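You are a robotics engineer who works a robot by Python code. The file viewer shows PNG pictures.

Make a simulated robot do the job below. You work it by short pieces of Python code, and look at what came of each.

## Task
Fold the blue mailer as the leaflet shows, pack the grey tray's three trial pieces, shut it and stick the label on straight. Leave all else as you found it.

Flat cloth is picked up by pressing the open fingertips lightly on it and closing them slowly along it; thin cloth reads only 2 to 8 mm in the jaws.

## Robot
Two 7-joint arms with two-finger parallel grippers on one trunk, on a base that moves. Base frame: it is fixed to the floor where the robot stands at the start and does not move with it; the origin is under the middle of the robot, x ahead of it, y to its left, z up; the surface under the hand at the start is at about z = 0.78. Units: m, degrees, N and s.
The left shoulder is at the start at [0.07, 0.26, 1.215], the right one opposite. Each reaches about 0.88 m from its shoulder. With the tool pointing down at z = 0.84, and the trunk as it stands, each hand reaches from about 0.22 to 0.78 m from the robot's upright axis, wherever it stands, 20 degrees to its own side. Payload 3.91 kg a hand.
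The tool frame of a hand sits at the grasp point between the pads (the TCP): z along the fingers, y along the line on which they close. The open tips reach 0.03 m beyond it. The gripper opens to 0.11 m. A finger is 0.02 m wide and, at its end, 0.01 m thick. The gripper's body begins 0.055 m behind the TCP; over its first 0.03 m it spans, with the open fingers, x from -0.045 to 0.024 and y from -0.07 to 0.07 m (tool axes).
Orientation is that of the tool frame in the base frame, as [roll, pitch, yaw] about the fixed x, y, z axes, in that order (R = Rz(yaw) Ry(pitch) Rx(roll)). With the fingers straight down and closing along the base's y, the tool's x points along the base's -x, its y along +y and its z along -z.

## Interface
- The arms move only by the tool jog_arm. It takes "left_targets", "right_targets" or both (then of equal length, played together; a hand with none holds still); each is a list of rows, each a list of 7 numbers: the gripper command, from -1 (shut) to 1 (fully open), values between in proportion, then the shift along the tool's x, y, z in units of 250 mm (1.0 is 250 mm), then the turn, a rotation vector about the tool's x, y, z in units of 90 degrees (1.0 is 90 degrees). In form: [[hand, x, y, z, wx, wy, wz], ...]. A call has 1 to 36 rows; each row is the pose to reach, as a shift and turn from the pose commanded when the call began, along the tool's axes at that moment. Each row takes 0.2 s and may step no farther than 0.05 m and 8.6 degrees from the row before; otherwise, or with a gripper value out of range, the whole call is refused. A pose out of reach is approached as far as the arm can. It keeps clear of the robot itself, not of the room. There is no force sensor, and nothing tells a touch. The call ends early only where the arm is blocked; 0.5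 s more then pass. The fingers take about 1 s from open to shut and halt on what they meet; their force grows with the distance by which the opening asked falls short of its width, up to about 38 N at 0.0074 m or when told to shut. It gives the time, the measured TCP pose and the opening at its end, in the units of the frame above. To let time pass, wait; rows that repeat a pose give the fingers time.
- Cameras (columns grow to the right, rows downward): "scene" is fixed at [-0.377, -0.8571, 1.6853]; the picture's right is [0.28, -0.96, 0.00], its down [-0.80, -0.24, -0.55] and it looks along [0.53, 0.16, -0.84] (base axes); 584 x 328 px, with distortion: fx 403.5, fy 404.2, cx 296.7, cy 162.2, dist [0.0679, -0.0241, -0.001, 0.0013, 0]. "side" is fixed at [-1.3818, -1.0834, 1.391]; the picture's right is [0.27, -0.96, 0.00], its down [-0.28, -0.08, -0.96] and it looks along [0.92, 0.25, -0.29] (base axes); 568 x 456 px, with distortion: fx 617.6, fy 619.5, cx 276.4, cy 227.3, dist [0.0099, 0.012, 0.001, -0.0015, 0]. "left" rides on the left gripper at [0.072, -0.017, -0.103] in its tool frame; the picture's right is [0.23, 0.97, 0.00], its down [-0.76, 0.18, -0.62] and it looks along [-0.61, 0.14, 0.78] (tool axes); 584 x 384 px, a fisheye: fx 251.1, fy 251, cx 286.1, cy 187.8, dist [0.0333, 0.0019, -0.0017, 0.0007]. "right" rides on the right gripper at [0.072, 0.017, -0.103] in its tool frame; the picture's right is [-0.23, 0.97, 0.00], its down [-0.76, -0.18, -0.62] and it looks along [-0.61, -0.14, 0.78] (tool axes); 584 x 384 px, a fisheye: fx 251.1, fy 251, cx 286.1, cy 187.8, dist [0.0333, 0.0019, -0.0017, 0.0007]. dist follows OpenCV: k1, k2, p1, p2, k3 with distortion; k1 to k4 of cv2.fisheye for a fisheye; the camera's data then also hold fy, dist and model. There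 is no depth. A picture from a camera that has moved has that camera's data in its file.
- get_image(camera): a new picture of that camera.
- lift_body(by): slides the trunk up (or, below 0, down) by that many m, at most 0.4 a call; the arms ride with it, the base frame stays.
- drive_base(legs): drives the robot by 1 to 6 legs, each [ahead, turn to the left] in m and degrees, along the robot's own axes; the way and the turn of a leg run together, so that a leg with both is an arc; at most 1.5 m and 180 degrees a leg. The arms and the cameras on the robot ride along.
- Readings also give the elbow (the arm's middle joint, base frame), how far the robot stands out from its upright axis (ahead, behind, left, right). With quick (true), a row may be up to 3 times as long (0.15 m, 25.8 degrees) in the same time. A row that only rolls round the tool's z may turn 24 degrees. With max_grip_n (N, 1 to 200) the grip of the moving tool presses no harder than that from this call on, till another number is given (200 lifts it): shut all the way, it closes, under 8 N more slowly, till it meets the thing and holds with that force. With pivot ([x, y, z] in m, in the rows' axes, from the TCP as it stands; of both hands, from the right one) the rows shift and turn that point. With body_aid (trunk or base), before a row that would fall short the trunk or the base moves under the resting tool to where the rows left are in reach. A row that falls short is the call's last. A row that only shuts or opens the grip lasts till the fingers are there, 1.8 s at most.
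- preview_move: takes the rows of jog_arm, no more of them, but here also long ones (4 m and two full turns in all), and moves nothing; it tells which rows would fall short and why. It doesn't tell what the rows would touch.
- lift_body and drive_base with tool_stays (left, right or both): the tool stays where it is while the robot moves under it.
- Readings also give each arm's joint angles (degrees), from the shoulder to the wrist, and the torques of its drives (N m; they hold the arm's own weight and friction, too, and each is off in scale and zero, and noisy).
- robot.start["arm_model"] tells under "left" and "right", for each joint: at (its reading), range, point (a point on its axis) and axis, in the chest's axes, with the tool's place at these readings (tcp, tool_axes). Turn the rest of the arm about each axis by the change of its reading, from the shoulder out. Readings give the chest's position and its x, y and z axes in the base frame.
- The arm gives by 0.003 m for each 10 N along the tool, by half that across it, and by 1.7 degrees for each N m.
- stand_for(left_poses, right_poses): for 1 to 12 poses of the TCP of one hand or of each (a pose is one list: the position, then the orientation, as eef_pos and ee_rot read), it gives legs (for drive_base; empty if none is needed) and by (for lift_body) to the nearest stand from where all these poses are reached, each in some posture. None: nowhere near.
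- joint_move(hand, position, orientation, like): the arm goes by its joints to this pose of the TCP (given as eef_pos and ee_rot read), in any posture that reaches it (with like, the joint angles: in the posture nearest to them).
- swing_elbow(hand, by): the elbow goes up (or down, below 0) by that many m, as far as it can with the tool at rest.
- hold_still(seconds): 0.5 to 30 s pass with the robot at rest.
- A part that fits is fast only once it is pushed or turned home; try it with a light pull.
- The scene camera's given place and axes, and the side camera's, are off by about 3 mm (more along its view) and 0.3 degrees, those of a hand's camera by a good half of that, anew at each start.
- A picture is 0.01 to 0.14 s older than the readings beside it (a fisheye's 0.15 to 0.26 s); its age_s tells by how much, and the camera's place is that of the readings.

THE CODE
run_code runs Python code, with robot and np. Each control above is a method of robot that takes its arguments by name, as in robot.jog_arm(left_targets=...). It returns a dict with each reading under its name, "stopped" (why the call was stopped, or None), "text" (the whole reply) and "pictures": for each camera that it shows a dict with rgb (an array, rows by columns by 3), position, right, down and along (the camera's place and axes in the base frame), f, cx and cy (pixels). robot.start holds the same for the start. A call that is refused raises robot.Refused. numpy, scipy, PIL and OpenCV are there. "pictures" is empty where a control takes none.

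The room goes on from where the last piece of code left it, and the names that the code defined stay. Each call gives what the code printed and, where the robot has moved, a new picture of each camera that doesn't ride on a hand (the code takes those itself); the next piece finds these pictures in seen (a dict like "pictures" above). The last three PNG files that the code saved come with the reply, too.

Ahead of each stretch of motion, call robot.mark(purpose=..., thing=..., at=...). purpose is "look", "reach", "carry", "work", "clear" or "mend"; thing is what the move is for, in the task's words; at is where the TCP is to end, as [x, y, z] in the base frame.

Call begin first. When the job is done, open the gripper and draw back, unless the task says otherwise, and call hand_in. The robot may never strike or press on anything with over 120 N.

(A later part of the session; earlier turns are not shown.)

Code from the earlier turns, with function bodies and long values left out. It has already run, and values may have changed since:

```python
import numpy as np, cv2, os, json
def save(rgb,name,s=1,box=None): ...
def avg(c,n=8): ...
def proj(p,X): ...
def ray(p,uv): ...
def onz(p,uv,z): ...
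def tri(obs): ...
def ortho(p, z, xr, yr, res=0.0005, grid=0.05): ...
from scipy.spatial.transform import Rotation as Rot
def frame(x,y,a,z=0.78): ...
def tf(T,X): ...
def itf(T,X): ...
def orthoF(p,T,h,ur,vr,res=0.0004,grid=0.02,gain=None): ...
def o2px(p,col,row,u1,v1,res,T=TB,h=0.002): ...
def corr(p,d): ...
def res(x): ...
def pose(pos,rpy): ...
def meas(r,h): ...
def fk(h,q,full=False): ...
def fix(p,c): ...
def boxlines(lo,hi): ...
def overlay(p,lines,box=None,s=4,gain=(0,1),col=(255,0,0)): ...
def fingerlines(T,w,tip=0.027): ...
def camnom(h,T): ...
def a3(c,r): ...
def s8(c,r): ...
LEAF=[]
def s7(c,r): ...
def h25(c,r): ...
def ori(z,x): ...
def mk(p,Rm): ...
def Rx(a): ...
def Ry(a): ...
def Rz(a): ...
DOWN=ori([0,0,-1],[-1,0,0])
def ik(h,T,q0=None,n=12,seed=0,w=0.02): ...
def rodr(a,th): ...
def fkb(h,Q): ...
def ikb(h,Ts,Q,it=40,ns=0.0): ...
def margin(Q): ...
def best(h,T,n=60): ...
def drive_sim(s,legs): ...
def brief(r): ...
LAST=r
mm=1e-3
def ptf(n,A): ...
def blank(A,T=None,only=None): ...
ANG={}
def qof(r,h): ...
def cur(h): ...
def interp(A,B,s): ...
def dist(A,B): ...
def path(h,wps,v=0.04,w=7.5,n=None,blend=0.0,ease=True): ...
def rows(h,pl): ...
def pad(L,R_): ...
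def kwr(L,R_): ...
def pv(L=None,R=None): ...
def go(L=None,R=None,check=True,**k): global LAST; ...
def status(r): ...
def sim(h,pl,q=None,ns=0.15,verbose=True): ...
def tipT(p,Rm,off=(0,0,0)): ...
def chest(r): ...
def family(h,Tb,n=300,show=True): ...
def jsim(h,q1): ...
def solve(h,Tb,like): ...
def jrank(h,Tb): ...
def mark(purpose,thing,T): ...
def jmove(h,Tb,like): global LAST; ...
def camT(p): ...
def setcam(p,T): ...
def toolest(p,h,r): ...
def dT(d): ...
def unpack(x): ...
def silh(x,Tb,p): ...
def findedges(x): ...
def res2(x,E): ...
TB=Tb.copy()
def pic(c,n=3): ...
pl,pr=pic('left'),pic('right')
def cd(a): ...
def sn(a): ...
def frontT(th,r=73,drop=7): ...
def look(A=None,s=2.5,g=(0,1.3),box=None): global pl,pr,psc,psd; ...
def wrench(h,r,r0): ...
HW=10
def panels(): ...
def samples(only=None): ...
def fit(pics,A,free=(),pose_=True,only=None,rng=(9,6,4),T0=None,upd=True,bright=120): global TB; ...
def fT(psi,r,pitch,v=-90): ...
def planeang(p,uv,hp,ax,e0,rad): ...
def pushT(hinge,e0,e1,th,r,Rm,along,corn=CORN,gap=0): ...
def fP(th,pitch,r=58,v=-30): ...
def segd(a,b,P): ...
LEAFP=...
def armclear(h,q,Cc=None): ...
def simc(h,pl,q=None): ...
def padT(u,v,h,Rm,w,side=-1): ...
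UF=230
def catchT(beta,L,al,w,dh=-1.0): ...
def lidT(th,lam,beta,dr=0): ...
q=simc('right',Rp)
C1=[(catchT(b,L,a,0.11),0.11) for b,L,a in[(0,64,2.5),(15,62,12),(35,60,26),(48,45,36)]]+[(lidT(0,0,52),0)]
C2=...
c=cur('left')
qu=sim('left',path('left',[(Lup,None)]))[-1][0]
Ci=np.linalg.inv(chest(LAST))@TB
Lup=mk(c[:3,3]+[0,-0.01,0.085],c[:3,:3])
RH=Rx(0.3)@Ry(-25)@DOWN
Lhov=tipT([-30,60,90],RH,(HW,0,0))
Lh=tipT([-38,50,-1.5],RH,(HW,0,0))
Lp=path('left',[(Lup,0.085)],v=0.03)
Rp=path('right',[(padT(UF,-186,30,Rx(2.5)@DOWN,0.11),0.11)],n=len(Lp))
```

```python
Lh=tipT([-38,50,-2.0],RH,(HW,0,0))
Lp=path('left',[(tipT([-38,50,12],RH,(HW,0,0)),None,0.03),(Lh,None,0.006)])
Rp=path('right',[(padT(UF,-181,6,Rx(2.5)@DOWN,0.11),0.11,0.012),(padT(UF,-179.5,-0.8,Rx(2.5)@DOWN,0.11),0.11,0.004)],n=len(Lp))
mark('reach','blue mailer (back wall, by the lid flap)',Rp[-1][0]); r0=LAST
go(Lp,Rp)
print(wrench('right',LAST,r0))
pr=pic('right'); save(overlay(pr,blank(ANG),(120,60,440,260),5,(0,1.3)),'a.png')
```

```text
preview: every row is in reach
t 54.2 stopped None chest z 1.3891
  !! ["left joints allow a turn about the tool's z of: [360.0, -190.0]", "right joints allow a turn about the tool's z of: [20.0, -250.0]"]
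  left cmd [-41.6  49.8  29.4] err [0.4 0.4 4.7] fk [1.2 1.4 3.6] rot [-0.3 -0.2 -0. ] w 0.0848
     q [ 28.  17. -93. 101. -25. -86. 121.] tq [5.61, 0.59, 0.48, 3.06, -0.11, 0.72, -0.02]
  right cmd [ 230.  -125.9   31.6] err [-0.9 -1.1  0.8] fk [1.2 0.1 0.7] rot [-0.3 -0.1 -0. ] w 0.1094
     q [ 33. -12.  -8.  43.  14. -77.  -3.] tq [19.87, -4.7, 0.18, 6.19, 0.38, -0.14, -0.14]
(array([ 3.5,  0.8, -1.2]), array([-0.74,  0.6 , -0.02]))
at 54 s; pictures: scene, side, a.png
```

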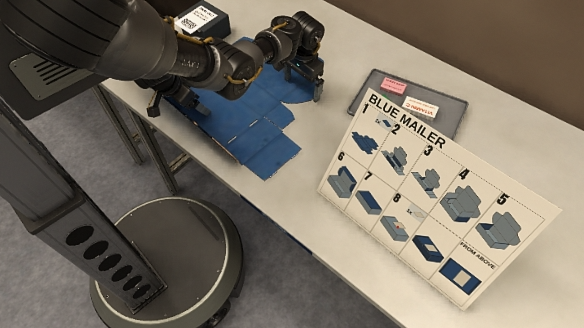

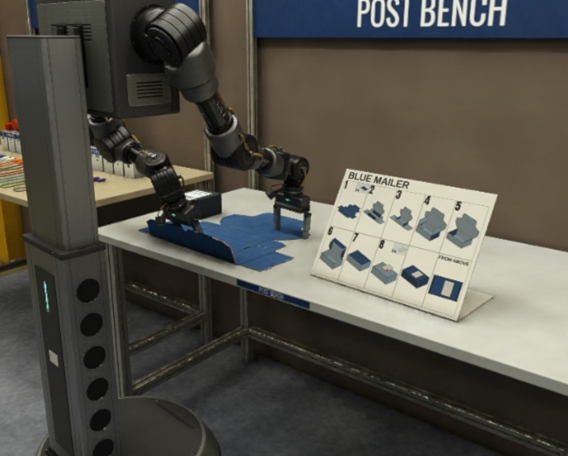

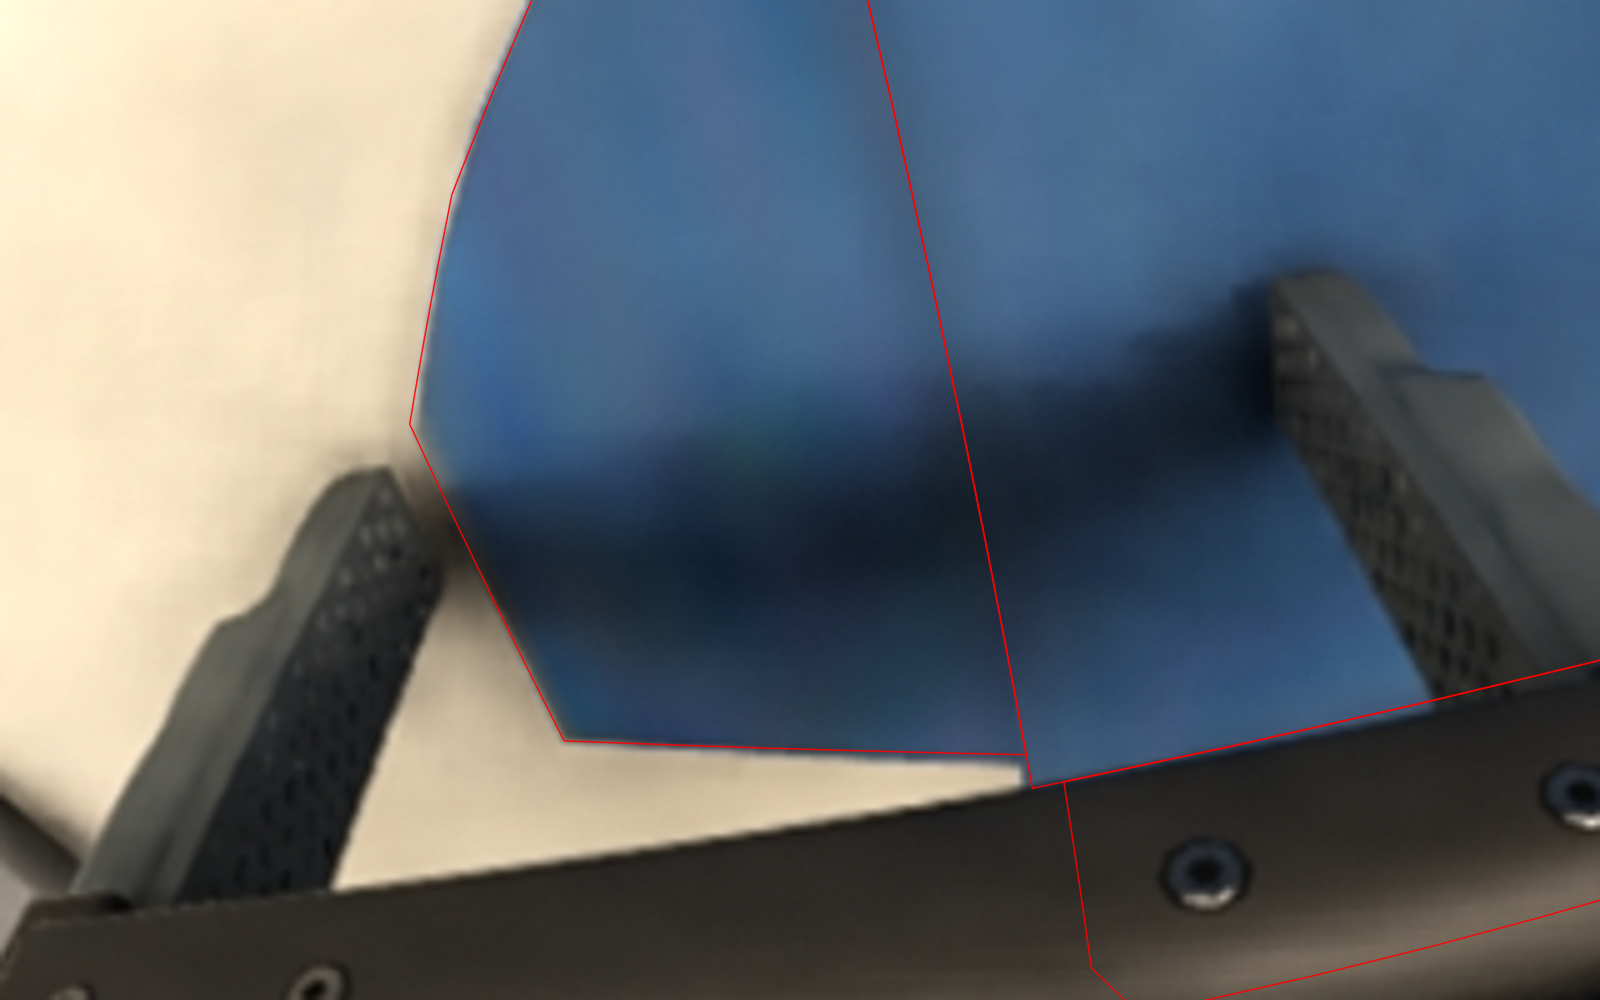

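```python
Lp=path('left',[(tipT([-38,50,-3.6],RH,(HW,0,0)),None)],n=2)
Rp=[(padT(UF,v,-1.8,Rx(2.5)@DOWN,0.11),0.11) for v in(-177.5,-175.5,-173.8,-172.6,-172.4)]
Rp+=[(catchT(b,L,a,0.11,dh),0.11) for b,L,a,dh in[(1.5,62.7,2.5,-2.4),(4,62.4,3.5,-1.9),(8,62,6,-1.9),(13,61.6,10,-2.2),(19,61.1,15,-2.8),(25,60.6,20,-3.4),(31,60,25,-4),(37,59.4,29,-4.6),(41,59,32,-5)]]
mark('work','blue mailer (back wall, by the lid flap)',Rp[-1][0])
go(Lp,Rp)
ANG['dR']=38; look()
```

```text
preview: every row is in reach
t 58.9 stopped None chest z 1.389
  !! ["left joints allow a turn about the tool's z of: [360.0, -190.0]", "right joints allow a turn about the tool's z of: [90.0, -330.0]"]
  left cmd [-41.6  49.8  27.8] err [0.5 0.3 6.3] fk [ 1.2 -0.6  6.1] rot [-0.3 -0.2  0.2] w 0.0849
     q [ 28.  17. -93. 101. -25. -86. 121.] tq [5.81, -0.66, 1.05, 2.42, -0.19, 0.97, -0.23]
  right cmd [ 230.  -123.3   89.8] err [ 0.1  0.4 -0.1] fk [-0.2  0.1 -0.2] rot [0.2 0.  0.1] w 0.1095
     q [ 39.  -5.  22.  38. -63. -75.  44.] tq [21.13, 0.23, 0.42, 4.61, -0.17, 0.17, -0.02]
at 59 s; pictures: scene, side, a.png, b.png, c.png
```

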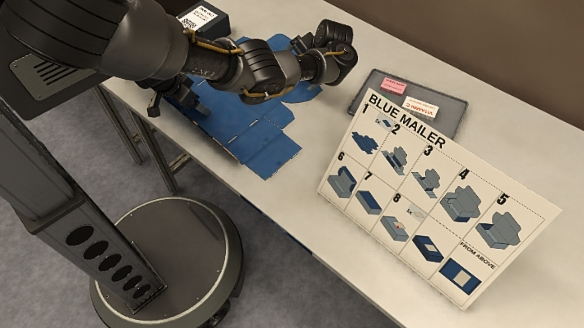

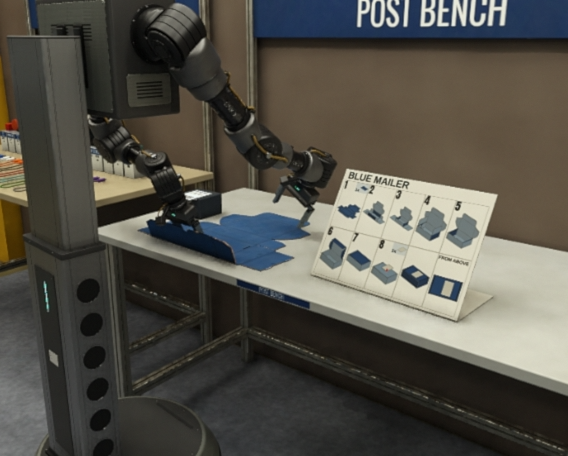

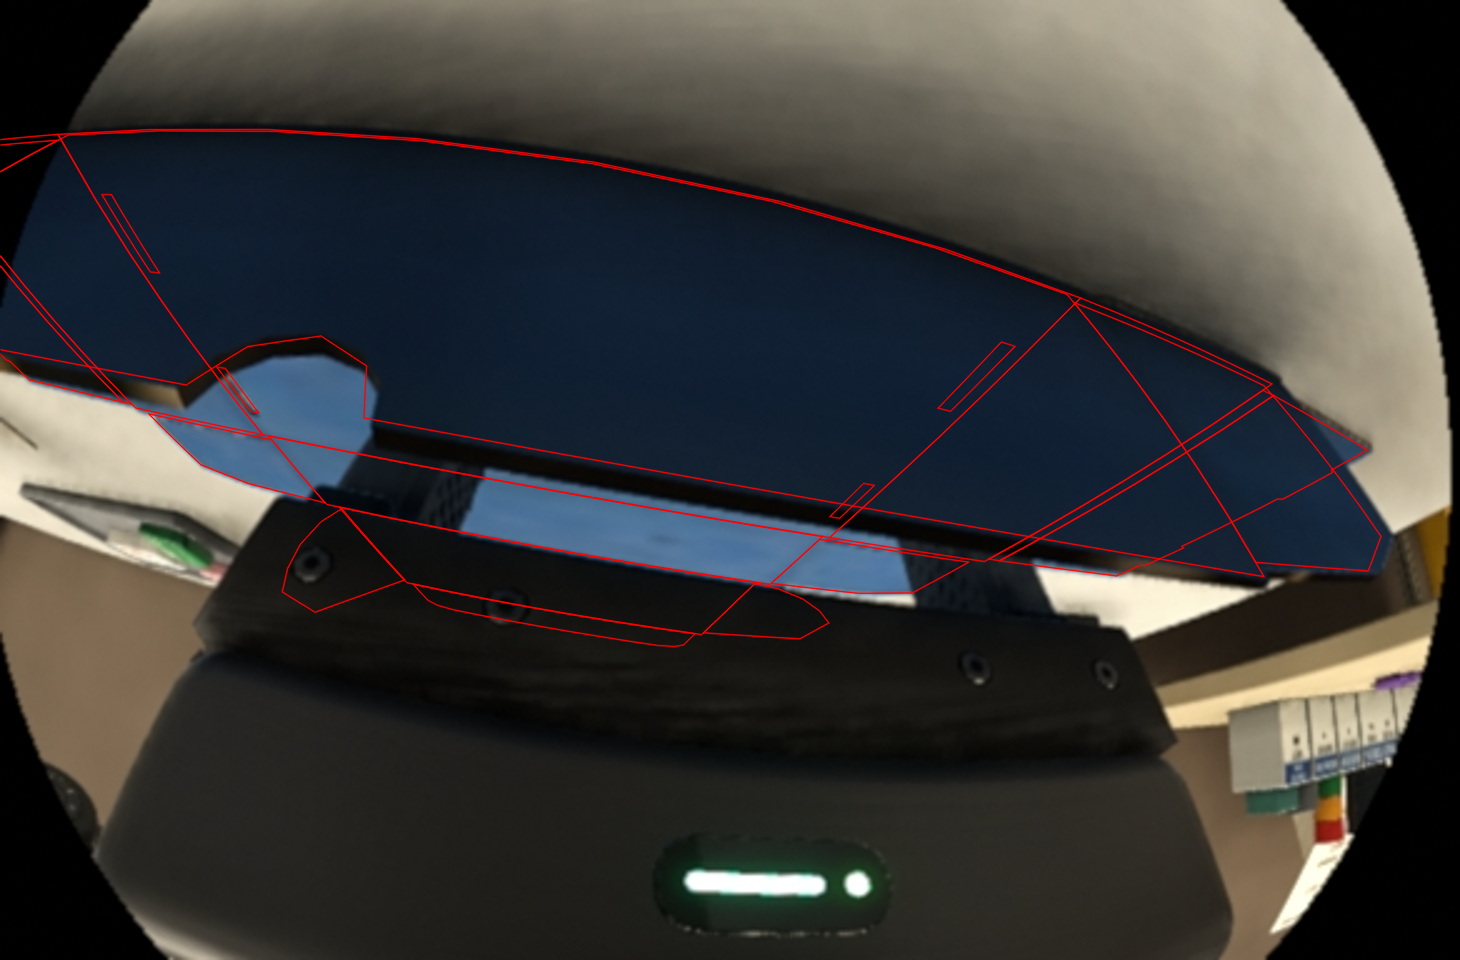

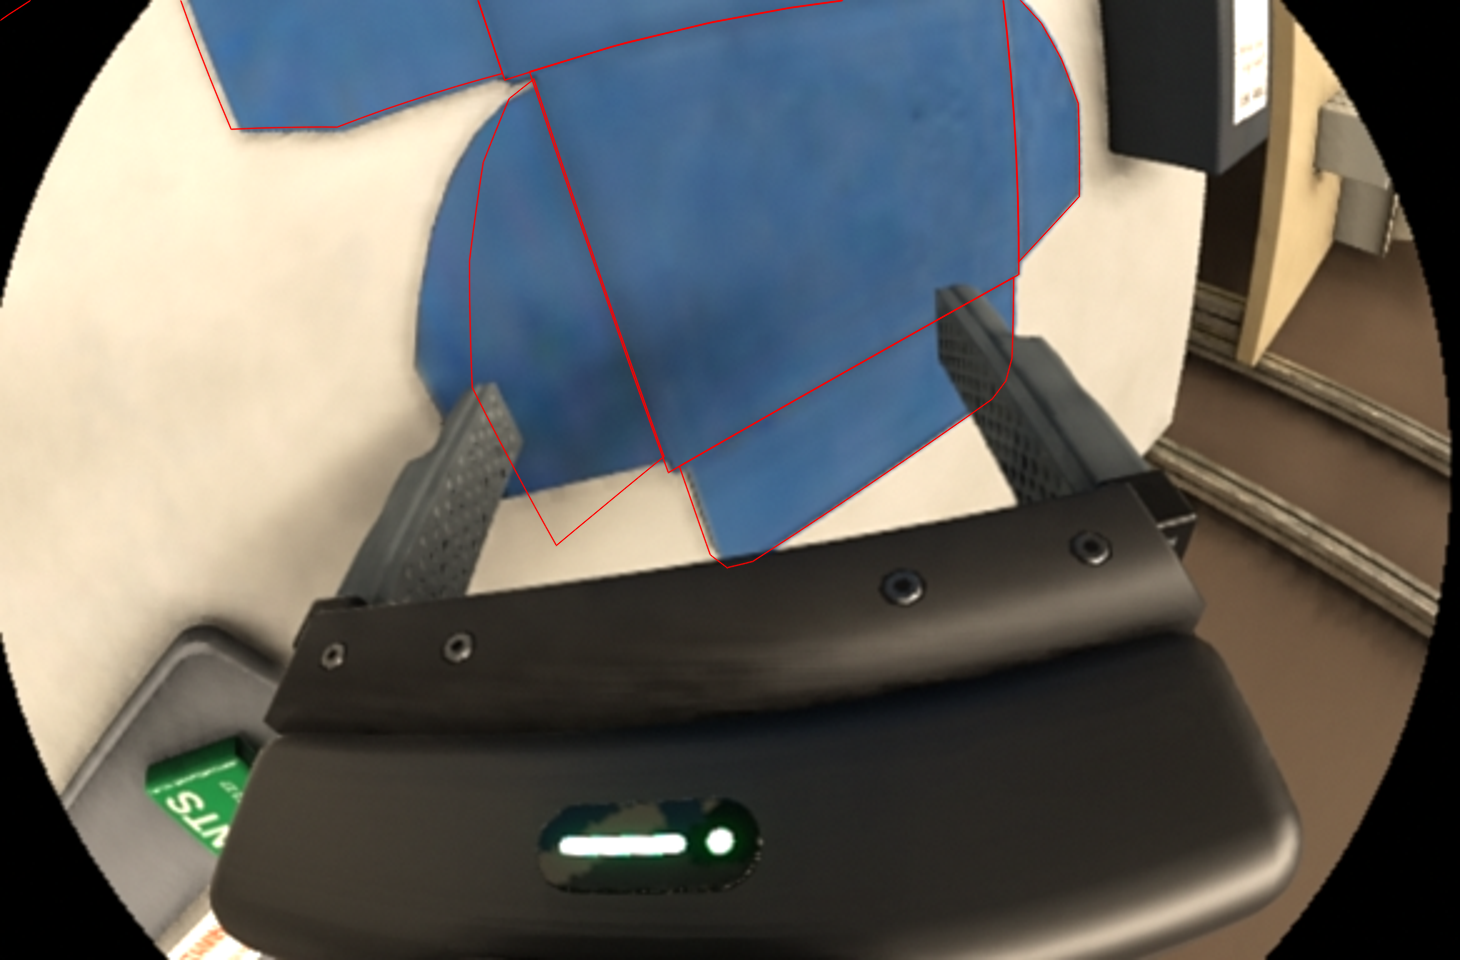

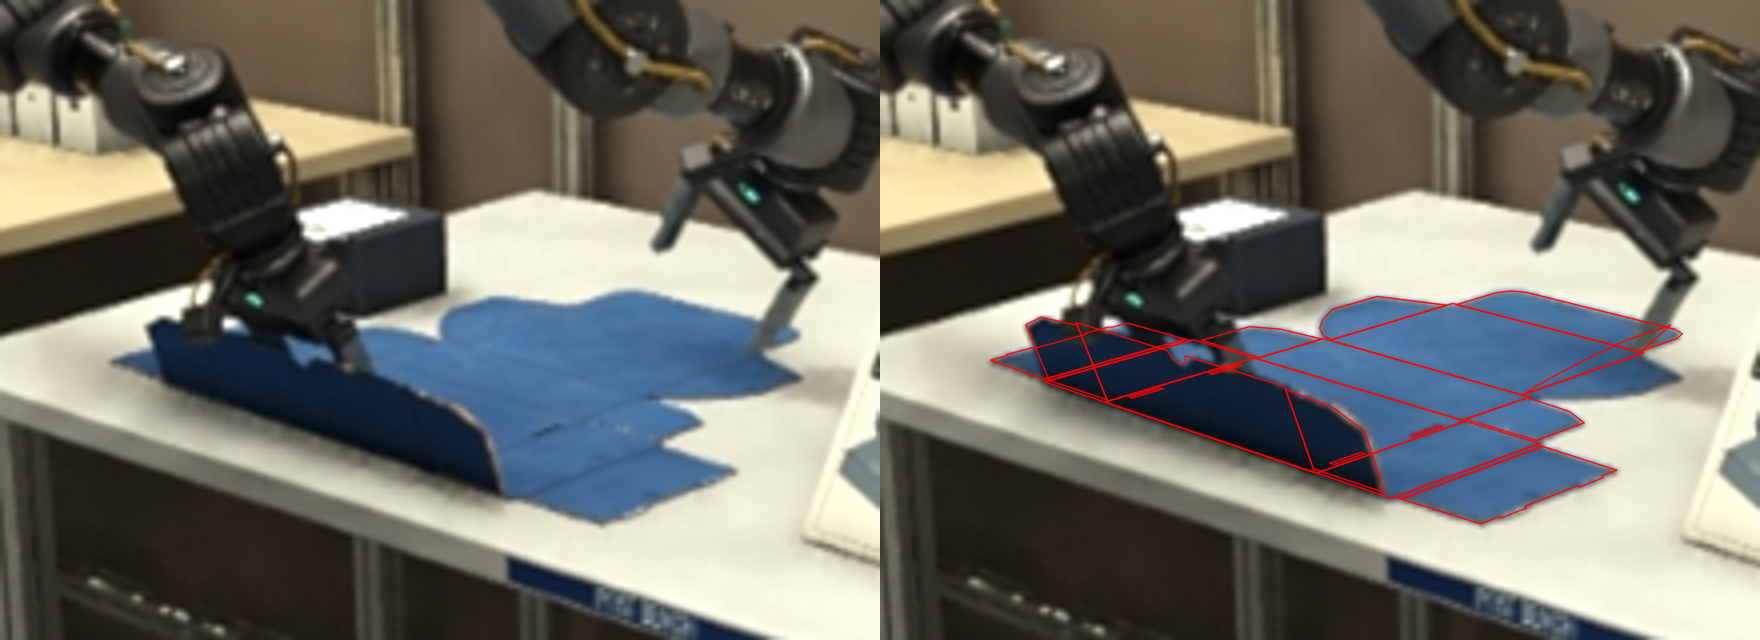

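```python
ANG['dR']=2
fit([pr,psd,psc],ANG,('dR','dL','tuck'),rng=(7,4),only=['dR','dL','tuck','eBR','eBL','iR','oR','iL','oL'])
save(overlay(pr,blank(ANG),(60,0,460,250),4,(0,1.2)),'a.png')
save(overlay(pr,[],(150,0,330,210),7,(0,1.2)),'b.png')
```

```text
fit n [77, 103, 76] shift [1.2 1.1 0.3] [0.2 0.2 0.1] {'dR': (np.float64(-0.2), np.float64(0.5)), 'dL': (np.float64(-0.6), np.float64(0.3)), 'tuck': (np.float64(-0.5), np.float64(0.2))} med res 0.24
at 59 s; pictures: a.png, b.png
```

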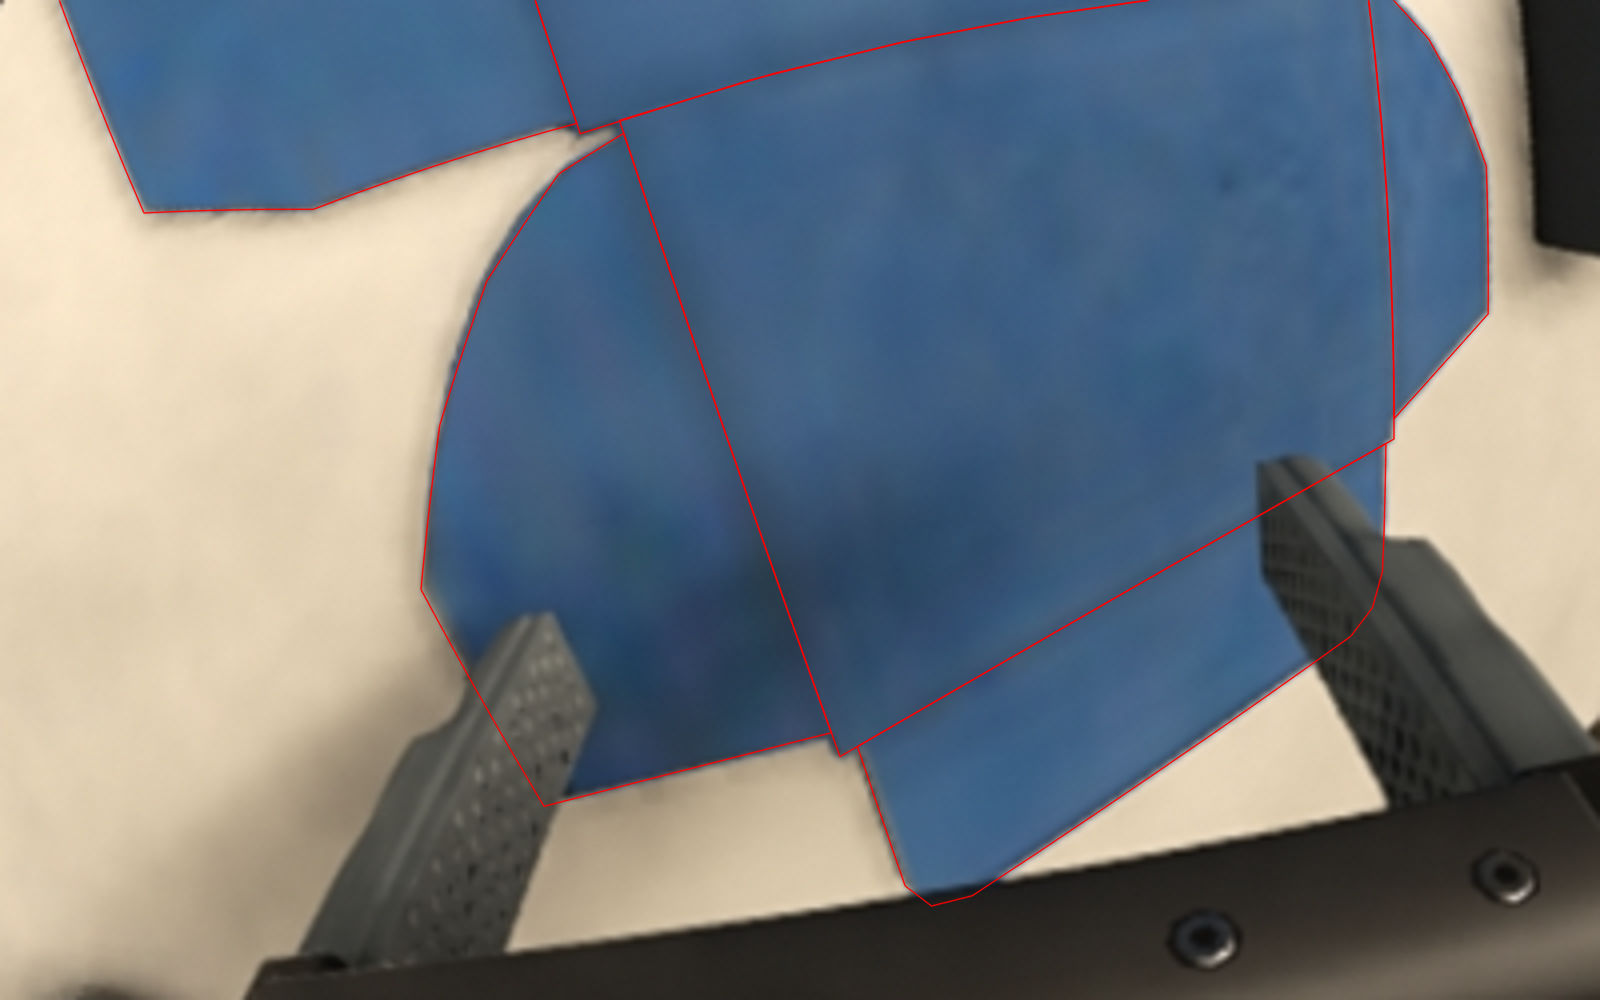

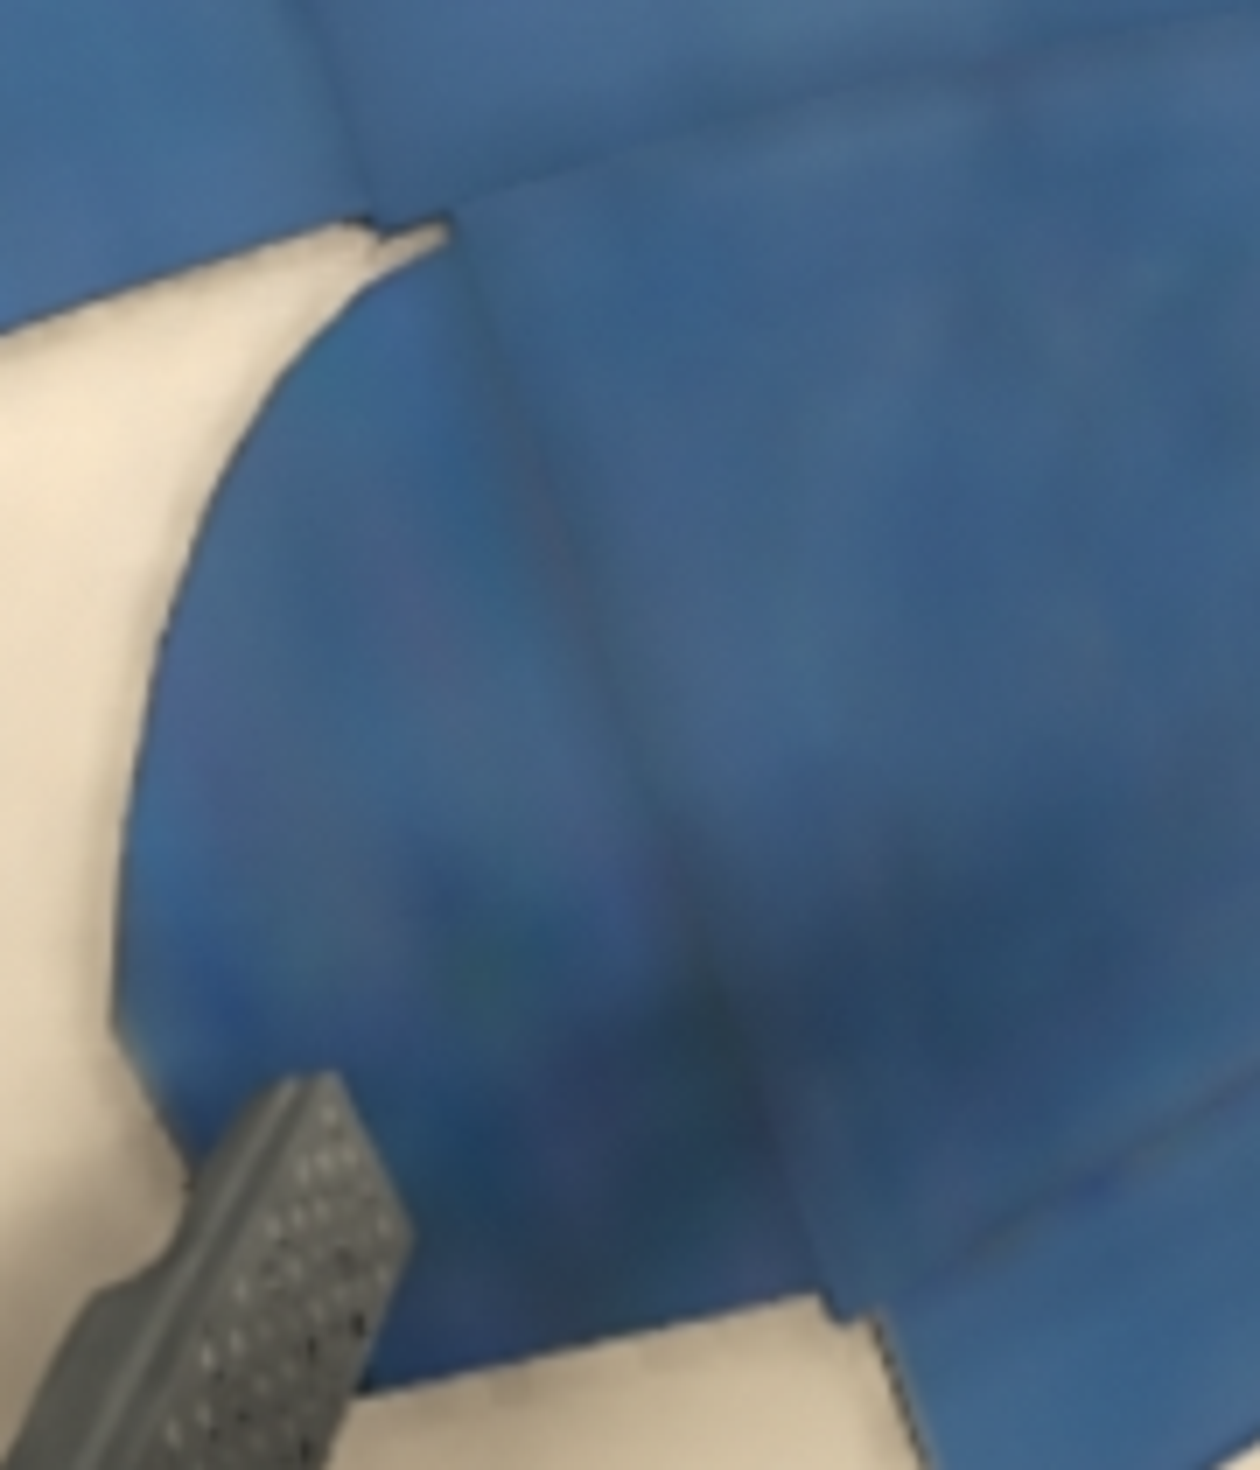

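```python
ANG.update(dR=0,dL=0,tuck=0)
R1_=Rx(0.8)@DOWN
Tdn=padT(UF,-178.5,-3.2,R1_,0.11)
Rp=path('right',[(padT(UF,-176,16,Rx(12)@DOWN,0.11),0.11,0.02),(padT(UF,-179,5,R1_,0.11),0.11,0.008),(Tdn,0.11,0.004)],blend=0.6)
Rp+=[(Tdn,0.106),(Tdn,0.102),(Tdn,0.099),(Tdn,0.099)]
mark('mend','blue mailer (back wall, by the lid flap)',Tdn); r0=LAST
go(None,Rp)
pr=pic('right'); save(overlay(pr,blank(ANG),(120,60,440,260),5,(0,1.6)),'a.png')
```

```text
preview: every row is in reach
t 62.0 stopped None chest z 1.3892
  !! ["right joints allow a turn about the tool's z of: [120.0, -240.0]"]
  left cmd [-42.6  48.9  27.8] err [0.3 0.3 6.3] fk [-0.5  0.2  6.4] rot [-0.4 -0.3  0. ] w 0.0849
     q [ 28.  17. -93. 101. -25. -86. 121.] tq [5.63, -0.91, 0.81, 2.89, -0.26, 1.21, -0.19]
  right cmd [ 230.  -123.9   27.6] err [ 1.4 -1.4  5.1] fk [ 0.3 -0.1  4. ] rot [ 0.6 -0.1 -0.1] w 0.0997
     q [ 39.  -5. -19.  35. -31. -71.  43.] tq [17.68, -3.49, 1.17, 3.49, 0.41, 0.08, 0.01]
at 62 s; pictures: scene, side, a.png
```

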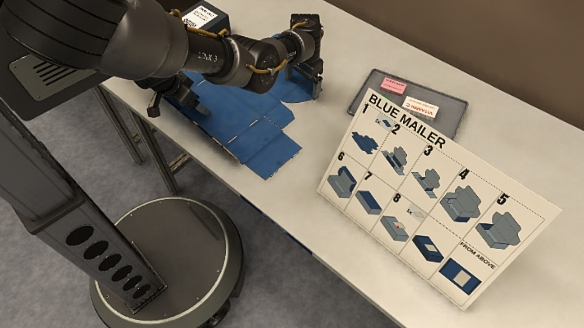

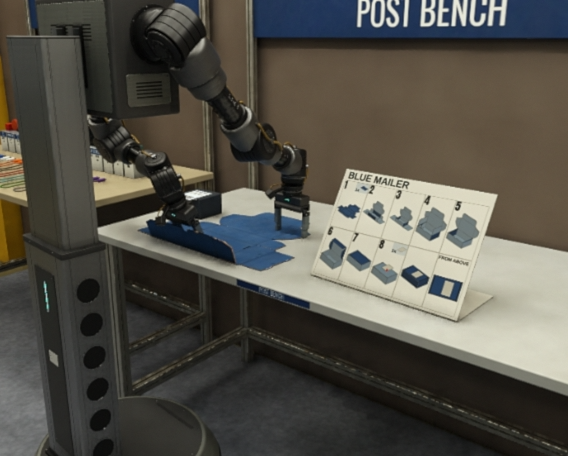

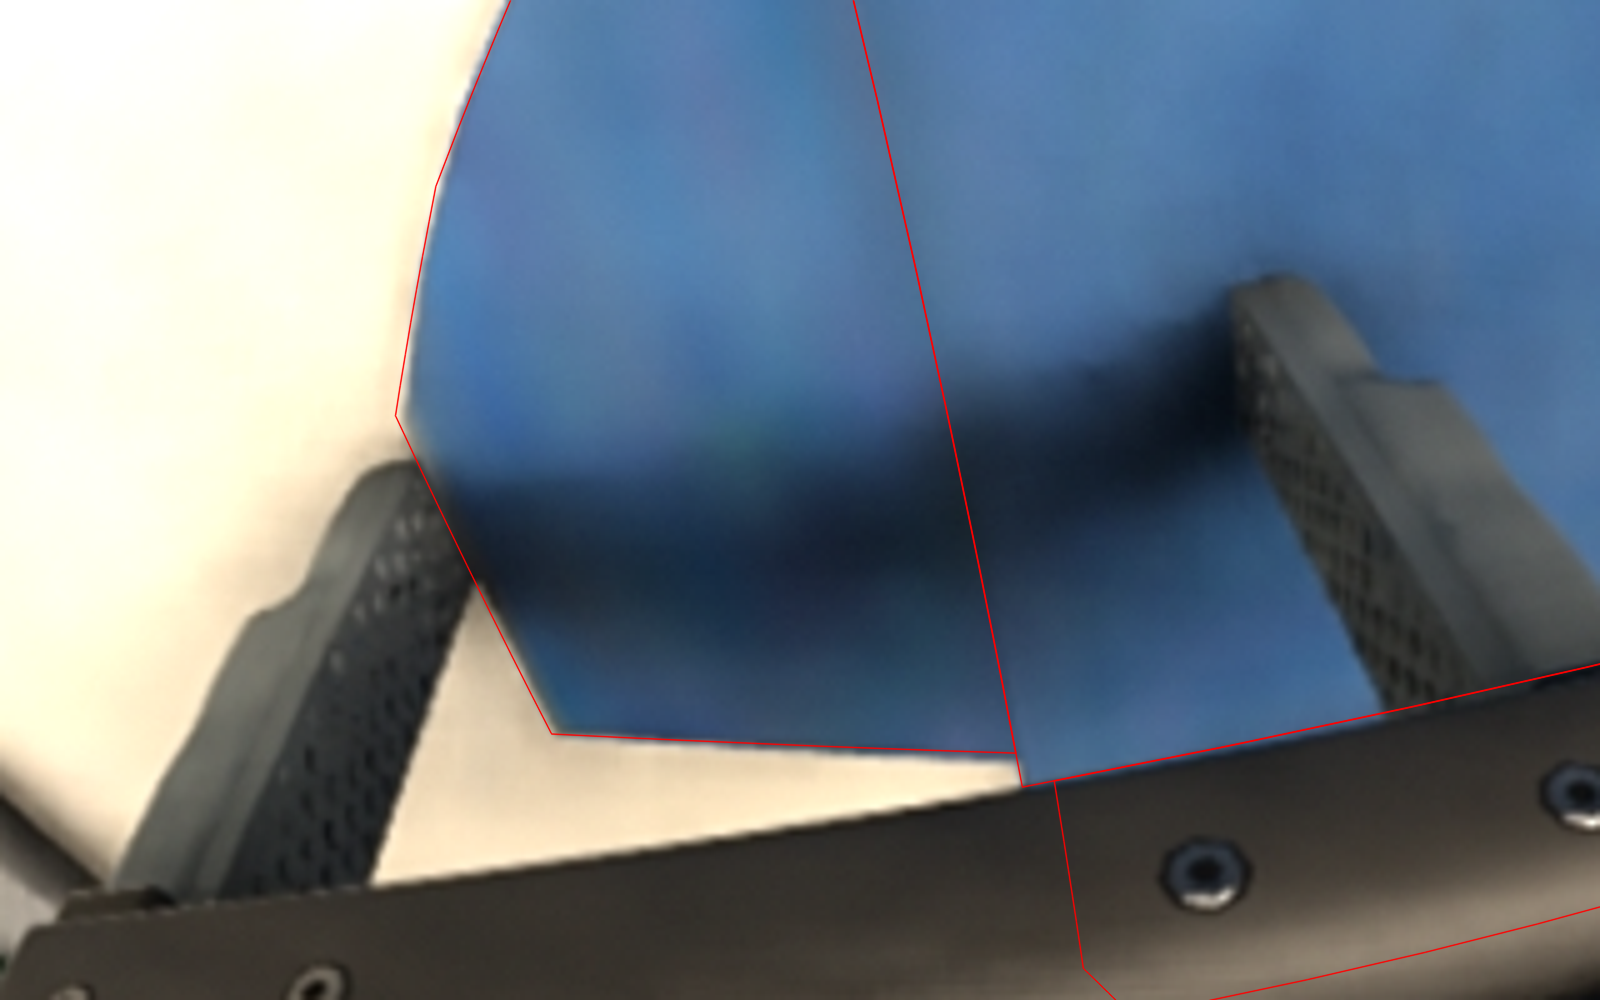

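```python
def rockT(phi,w,u,vh,L,side=-1,dz=-5.2,comp=1.3,ctop=2.6):
    """hand rocked inward by phi about its inner fingertip; outer pad tip on the flap's arc"""
    ho=ctop+(w*1e3+9.5)*sn(phi); b=np.degrees(np.arcsin(np.clip((ho+1.2-1.5)/L,0,1))); vo=vh+side*L*cd(b)
    vi=vo-side*(w*1e3+9.5)*cd(phi)
    return tipT([u,vi,ctop+dz],Rx(side*(phi+comp))@DOWN,(0,-side*(w*500+9.5),0)),b
Rp=[(Tdn,0.0965),(Tdn,0.095)]
for phi,w_,wc in[(-0.3,.0965,.0945),(1.2,.096,.094),(3,.0955,.0932),(5,.0945,.0922),(5,.0945,.092)]:
    T,b=rockT(phi,w_,UF,-109.5,63.5); Rp.append((T,wc)); print(round(b,1),(T[:3,3]*1e3).round(1))
mark('work','blue mailer (back wall, by the lid flap)',Rp[-1][0])
go(None,Rp)
ANG['dR']=10
pr=pic('right'); psd=pic('side'); save(overlay(pr,blank(ANG),(120,60,440,260),5,(0,1.6)),'a.png'); save(overlay(psd,[],(250,190,330,260),10,(0,1.2)),'b.png')
```

```text
1.6 [ 230.  -124.2   28.4]
4.1 [ 230.  -123.5   29.9]
7.1 [ 230.  -122.5   31.6]
10.3 [ 230.  -121.5   33.4]
10.3 [ 230.  -121.5   33.4]
preview: every row is in reach
t 63.7 stopped None chest z 1.3892
  !! ["right joints allow a turn about the tool's z of: [120.0, -240.0]"]
  left cmd [-42.6  48.9  27.8] err [0.2 0.4 6.3] fk [-0.4  0.7  6. ] rot [-0.4 -0.3  0. ] w 0.0849
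     q [ 28.  17. -93. 101. -25. -86. 121.] tq [5.83, -0.53, 0.45, 3.38, -0.19, 1.19, -0.18]
  right cmd [ 230.  -121.5   33.4] err [ 1.8 -1.1  5.5] fk [0.3 0.5 4. ] rot [ 1.  -0.3 -0.2] w 0.0955
     q [ 40.  -6. -25.  36. -27. -75.  45.] tq [17.68, -3.09, 1.78, 4.04, 0.53, -0.25, -0.1]
at 64 s; pictures: scene, side, a.png, b.png
```

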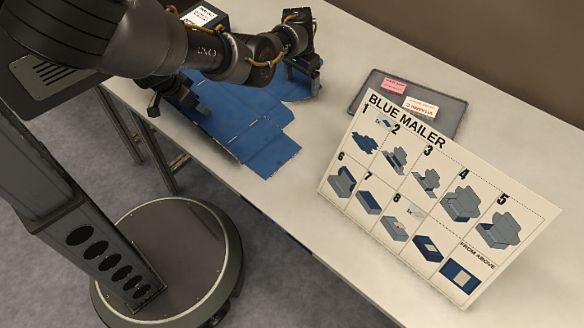

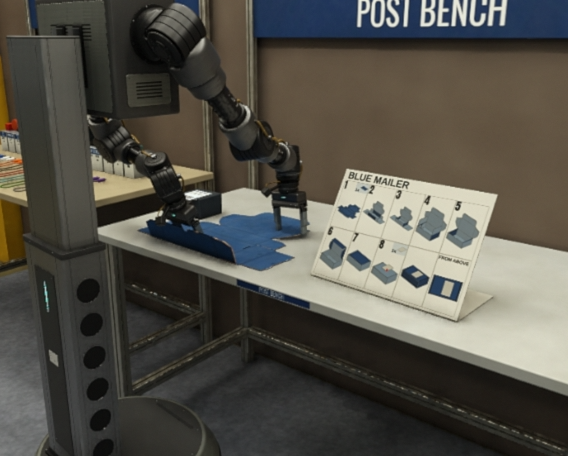

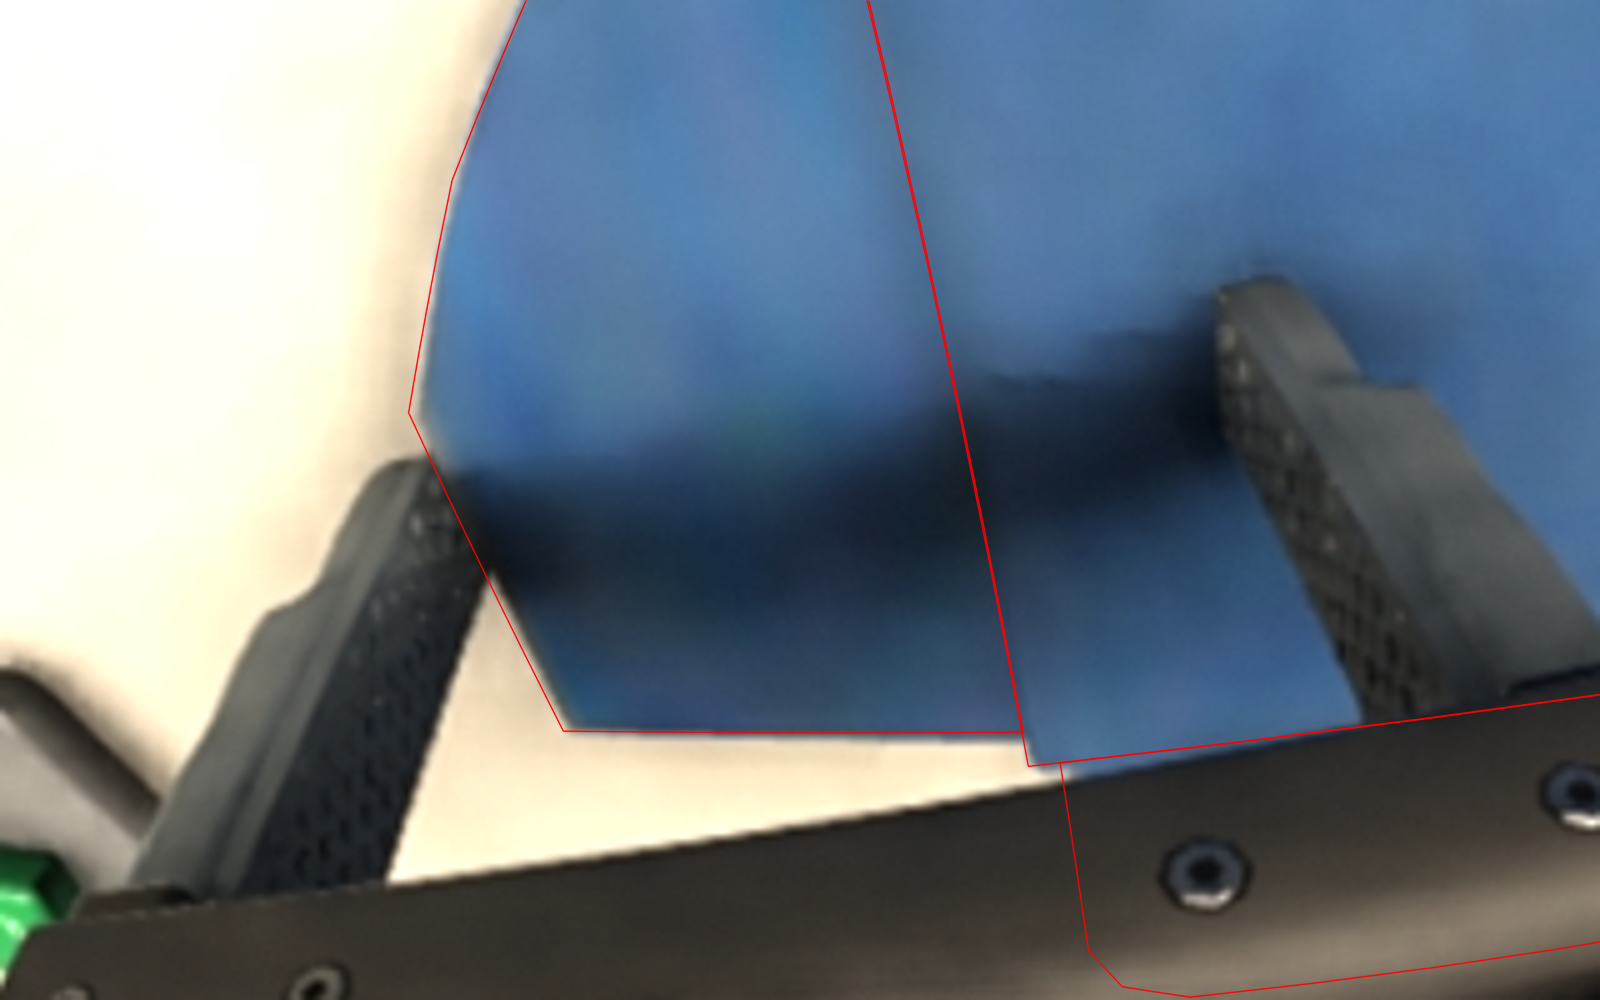

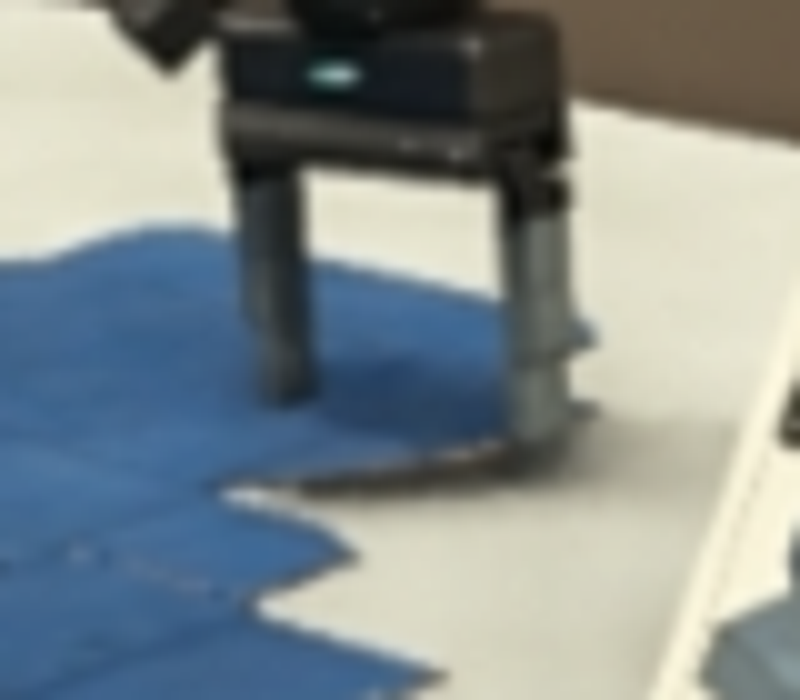

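```python
Rp=[]
for phi,w_,wc,sh in[(6,.094,.0915,2.5),(7.2,.0935,.091,5.5),(8.3,.093,.0905,8.5),(9,.0927,.090,10),(9,.0927,.090,10)]:
    T,b=rockT(phi,w_,UF,-109.5+sh,63.5); T[0,3]-=sh*mm*0.75; Rp.append((T,wc)); print(round(b,1),(T[:3,3]*1e3).round(1))
go(None,Rp)
ANG['dR']=16; TBs=TB.copy()
pr=pic('right'); psd=pic('side'); psc=pic('scene')
fit([pr,psd,psc],ANG,('dR',),rng=(14,8,4),only=['dR','dL','tuck','eBR','eBL','iR','oR','iL','oL'],T0=TB@mk([0,0.002,0],Rz(1.8)))
save(overlay(pr,blank(ANG),(120,20,440,260),5,(0,1.6)),'a.png')
Tt=np.linalg.inv(TB)@pr['tool']; print('pad tip',(tf(Tt,[0,-LAST['right_width']/2,.03])*1e3).round(1),Rot.from_matrix(Tt[:3,:3]@DOWN.T).as_euler('xyz',degrees=True).round(1))
```

```text
11.9 [ 228.1 -118.4   34.3]
13.9 [ 225.9 -114.7   35.4]
15.6 [ 223.6 -110.9   36.3]
16.7 [ 222.5 -109.    36.9]
16.7 [ 222.5 -109.    36.9]
preview: every row is in reach
t 65.0 stopped None chest z 1.3885
  !! ["right joints allow a turn about the tool's z of: [100.0, -240.0]"]
  left cmd [-42.6  48.9  27.8] err [-1.5  0.   7. ] fk [ 0.7 -0.2  5.5] rot [-0.2 -0.2  0.3] w 0.0849
     q [ 28.  17. -93. 101. -25. -86. 121.] tq [6.21, -1.15, 1.51, 2.34, -0.2, 0.94, -0.33]
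  right cmd [ 222.5 -109.    36.9] err [ 4.5 -2.7  4. ] fk [ 4.4 -2.9  3.2] rot [-0.1 -0.7 -0.9] w 0.0889
     q [ 40.  -7. -31.  36. -23. -78.  48.] tq [11.99, -8.98, 0.5, 2.51, -1.09, -0.22, -0.45]
fit n [45, 94, 68] shift [-0.8 -1.5 -1.4] [0.3 0.3 0.1] {'dR': (np.float64(-0.2), np.float64(0.3))} med res 0.21
pad tip [ 226.1 -163.3   18.8] [-10.4  -0.7  -1.2]
at 65 s; pictures: scene, side, a.png
```

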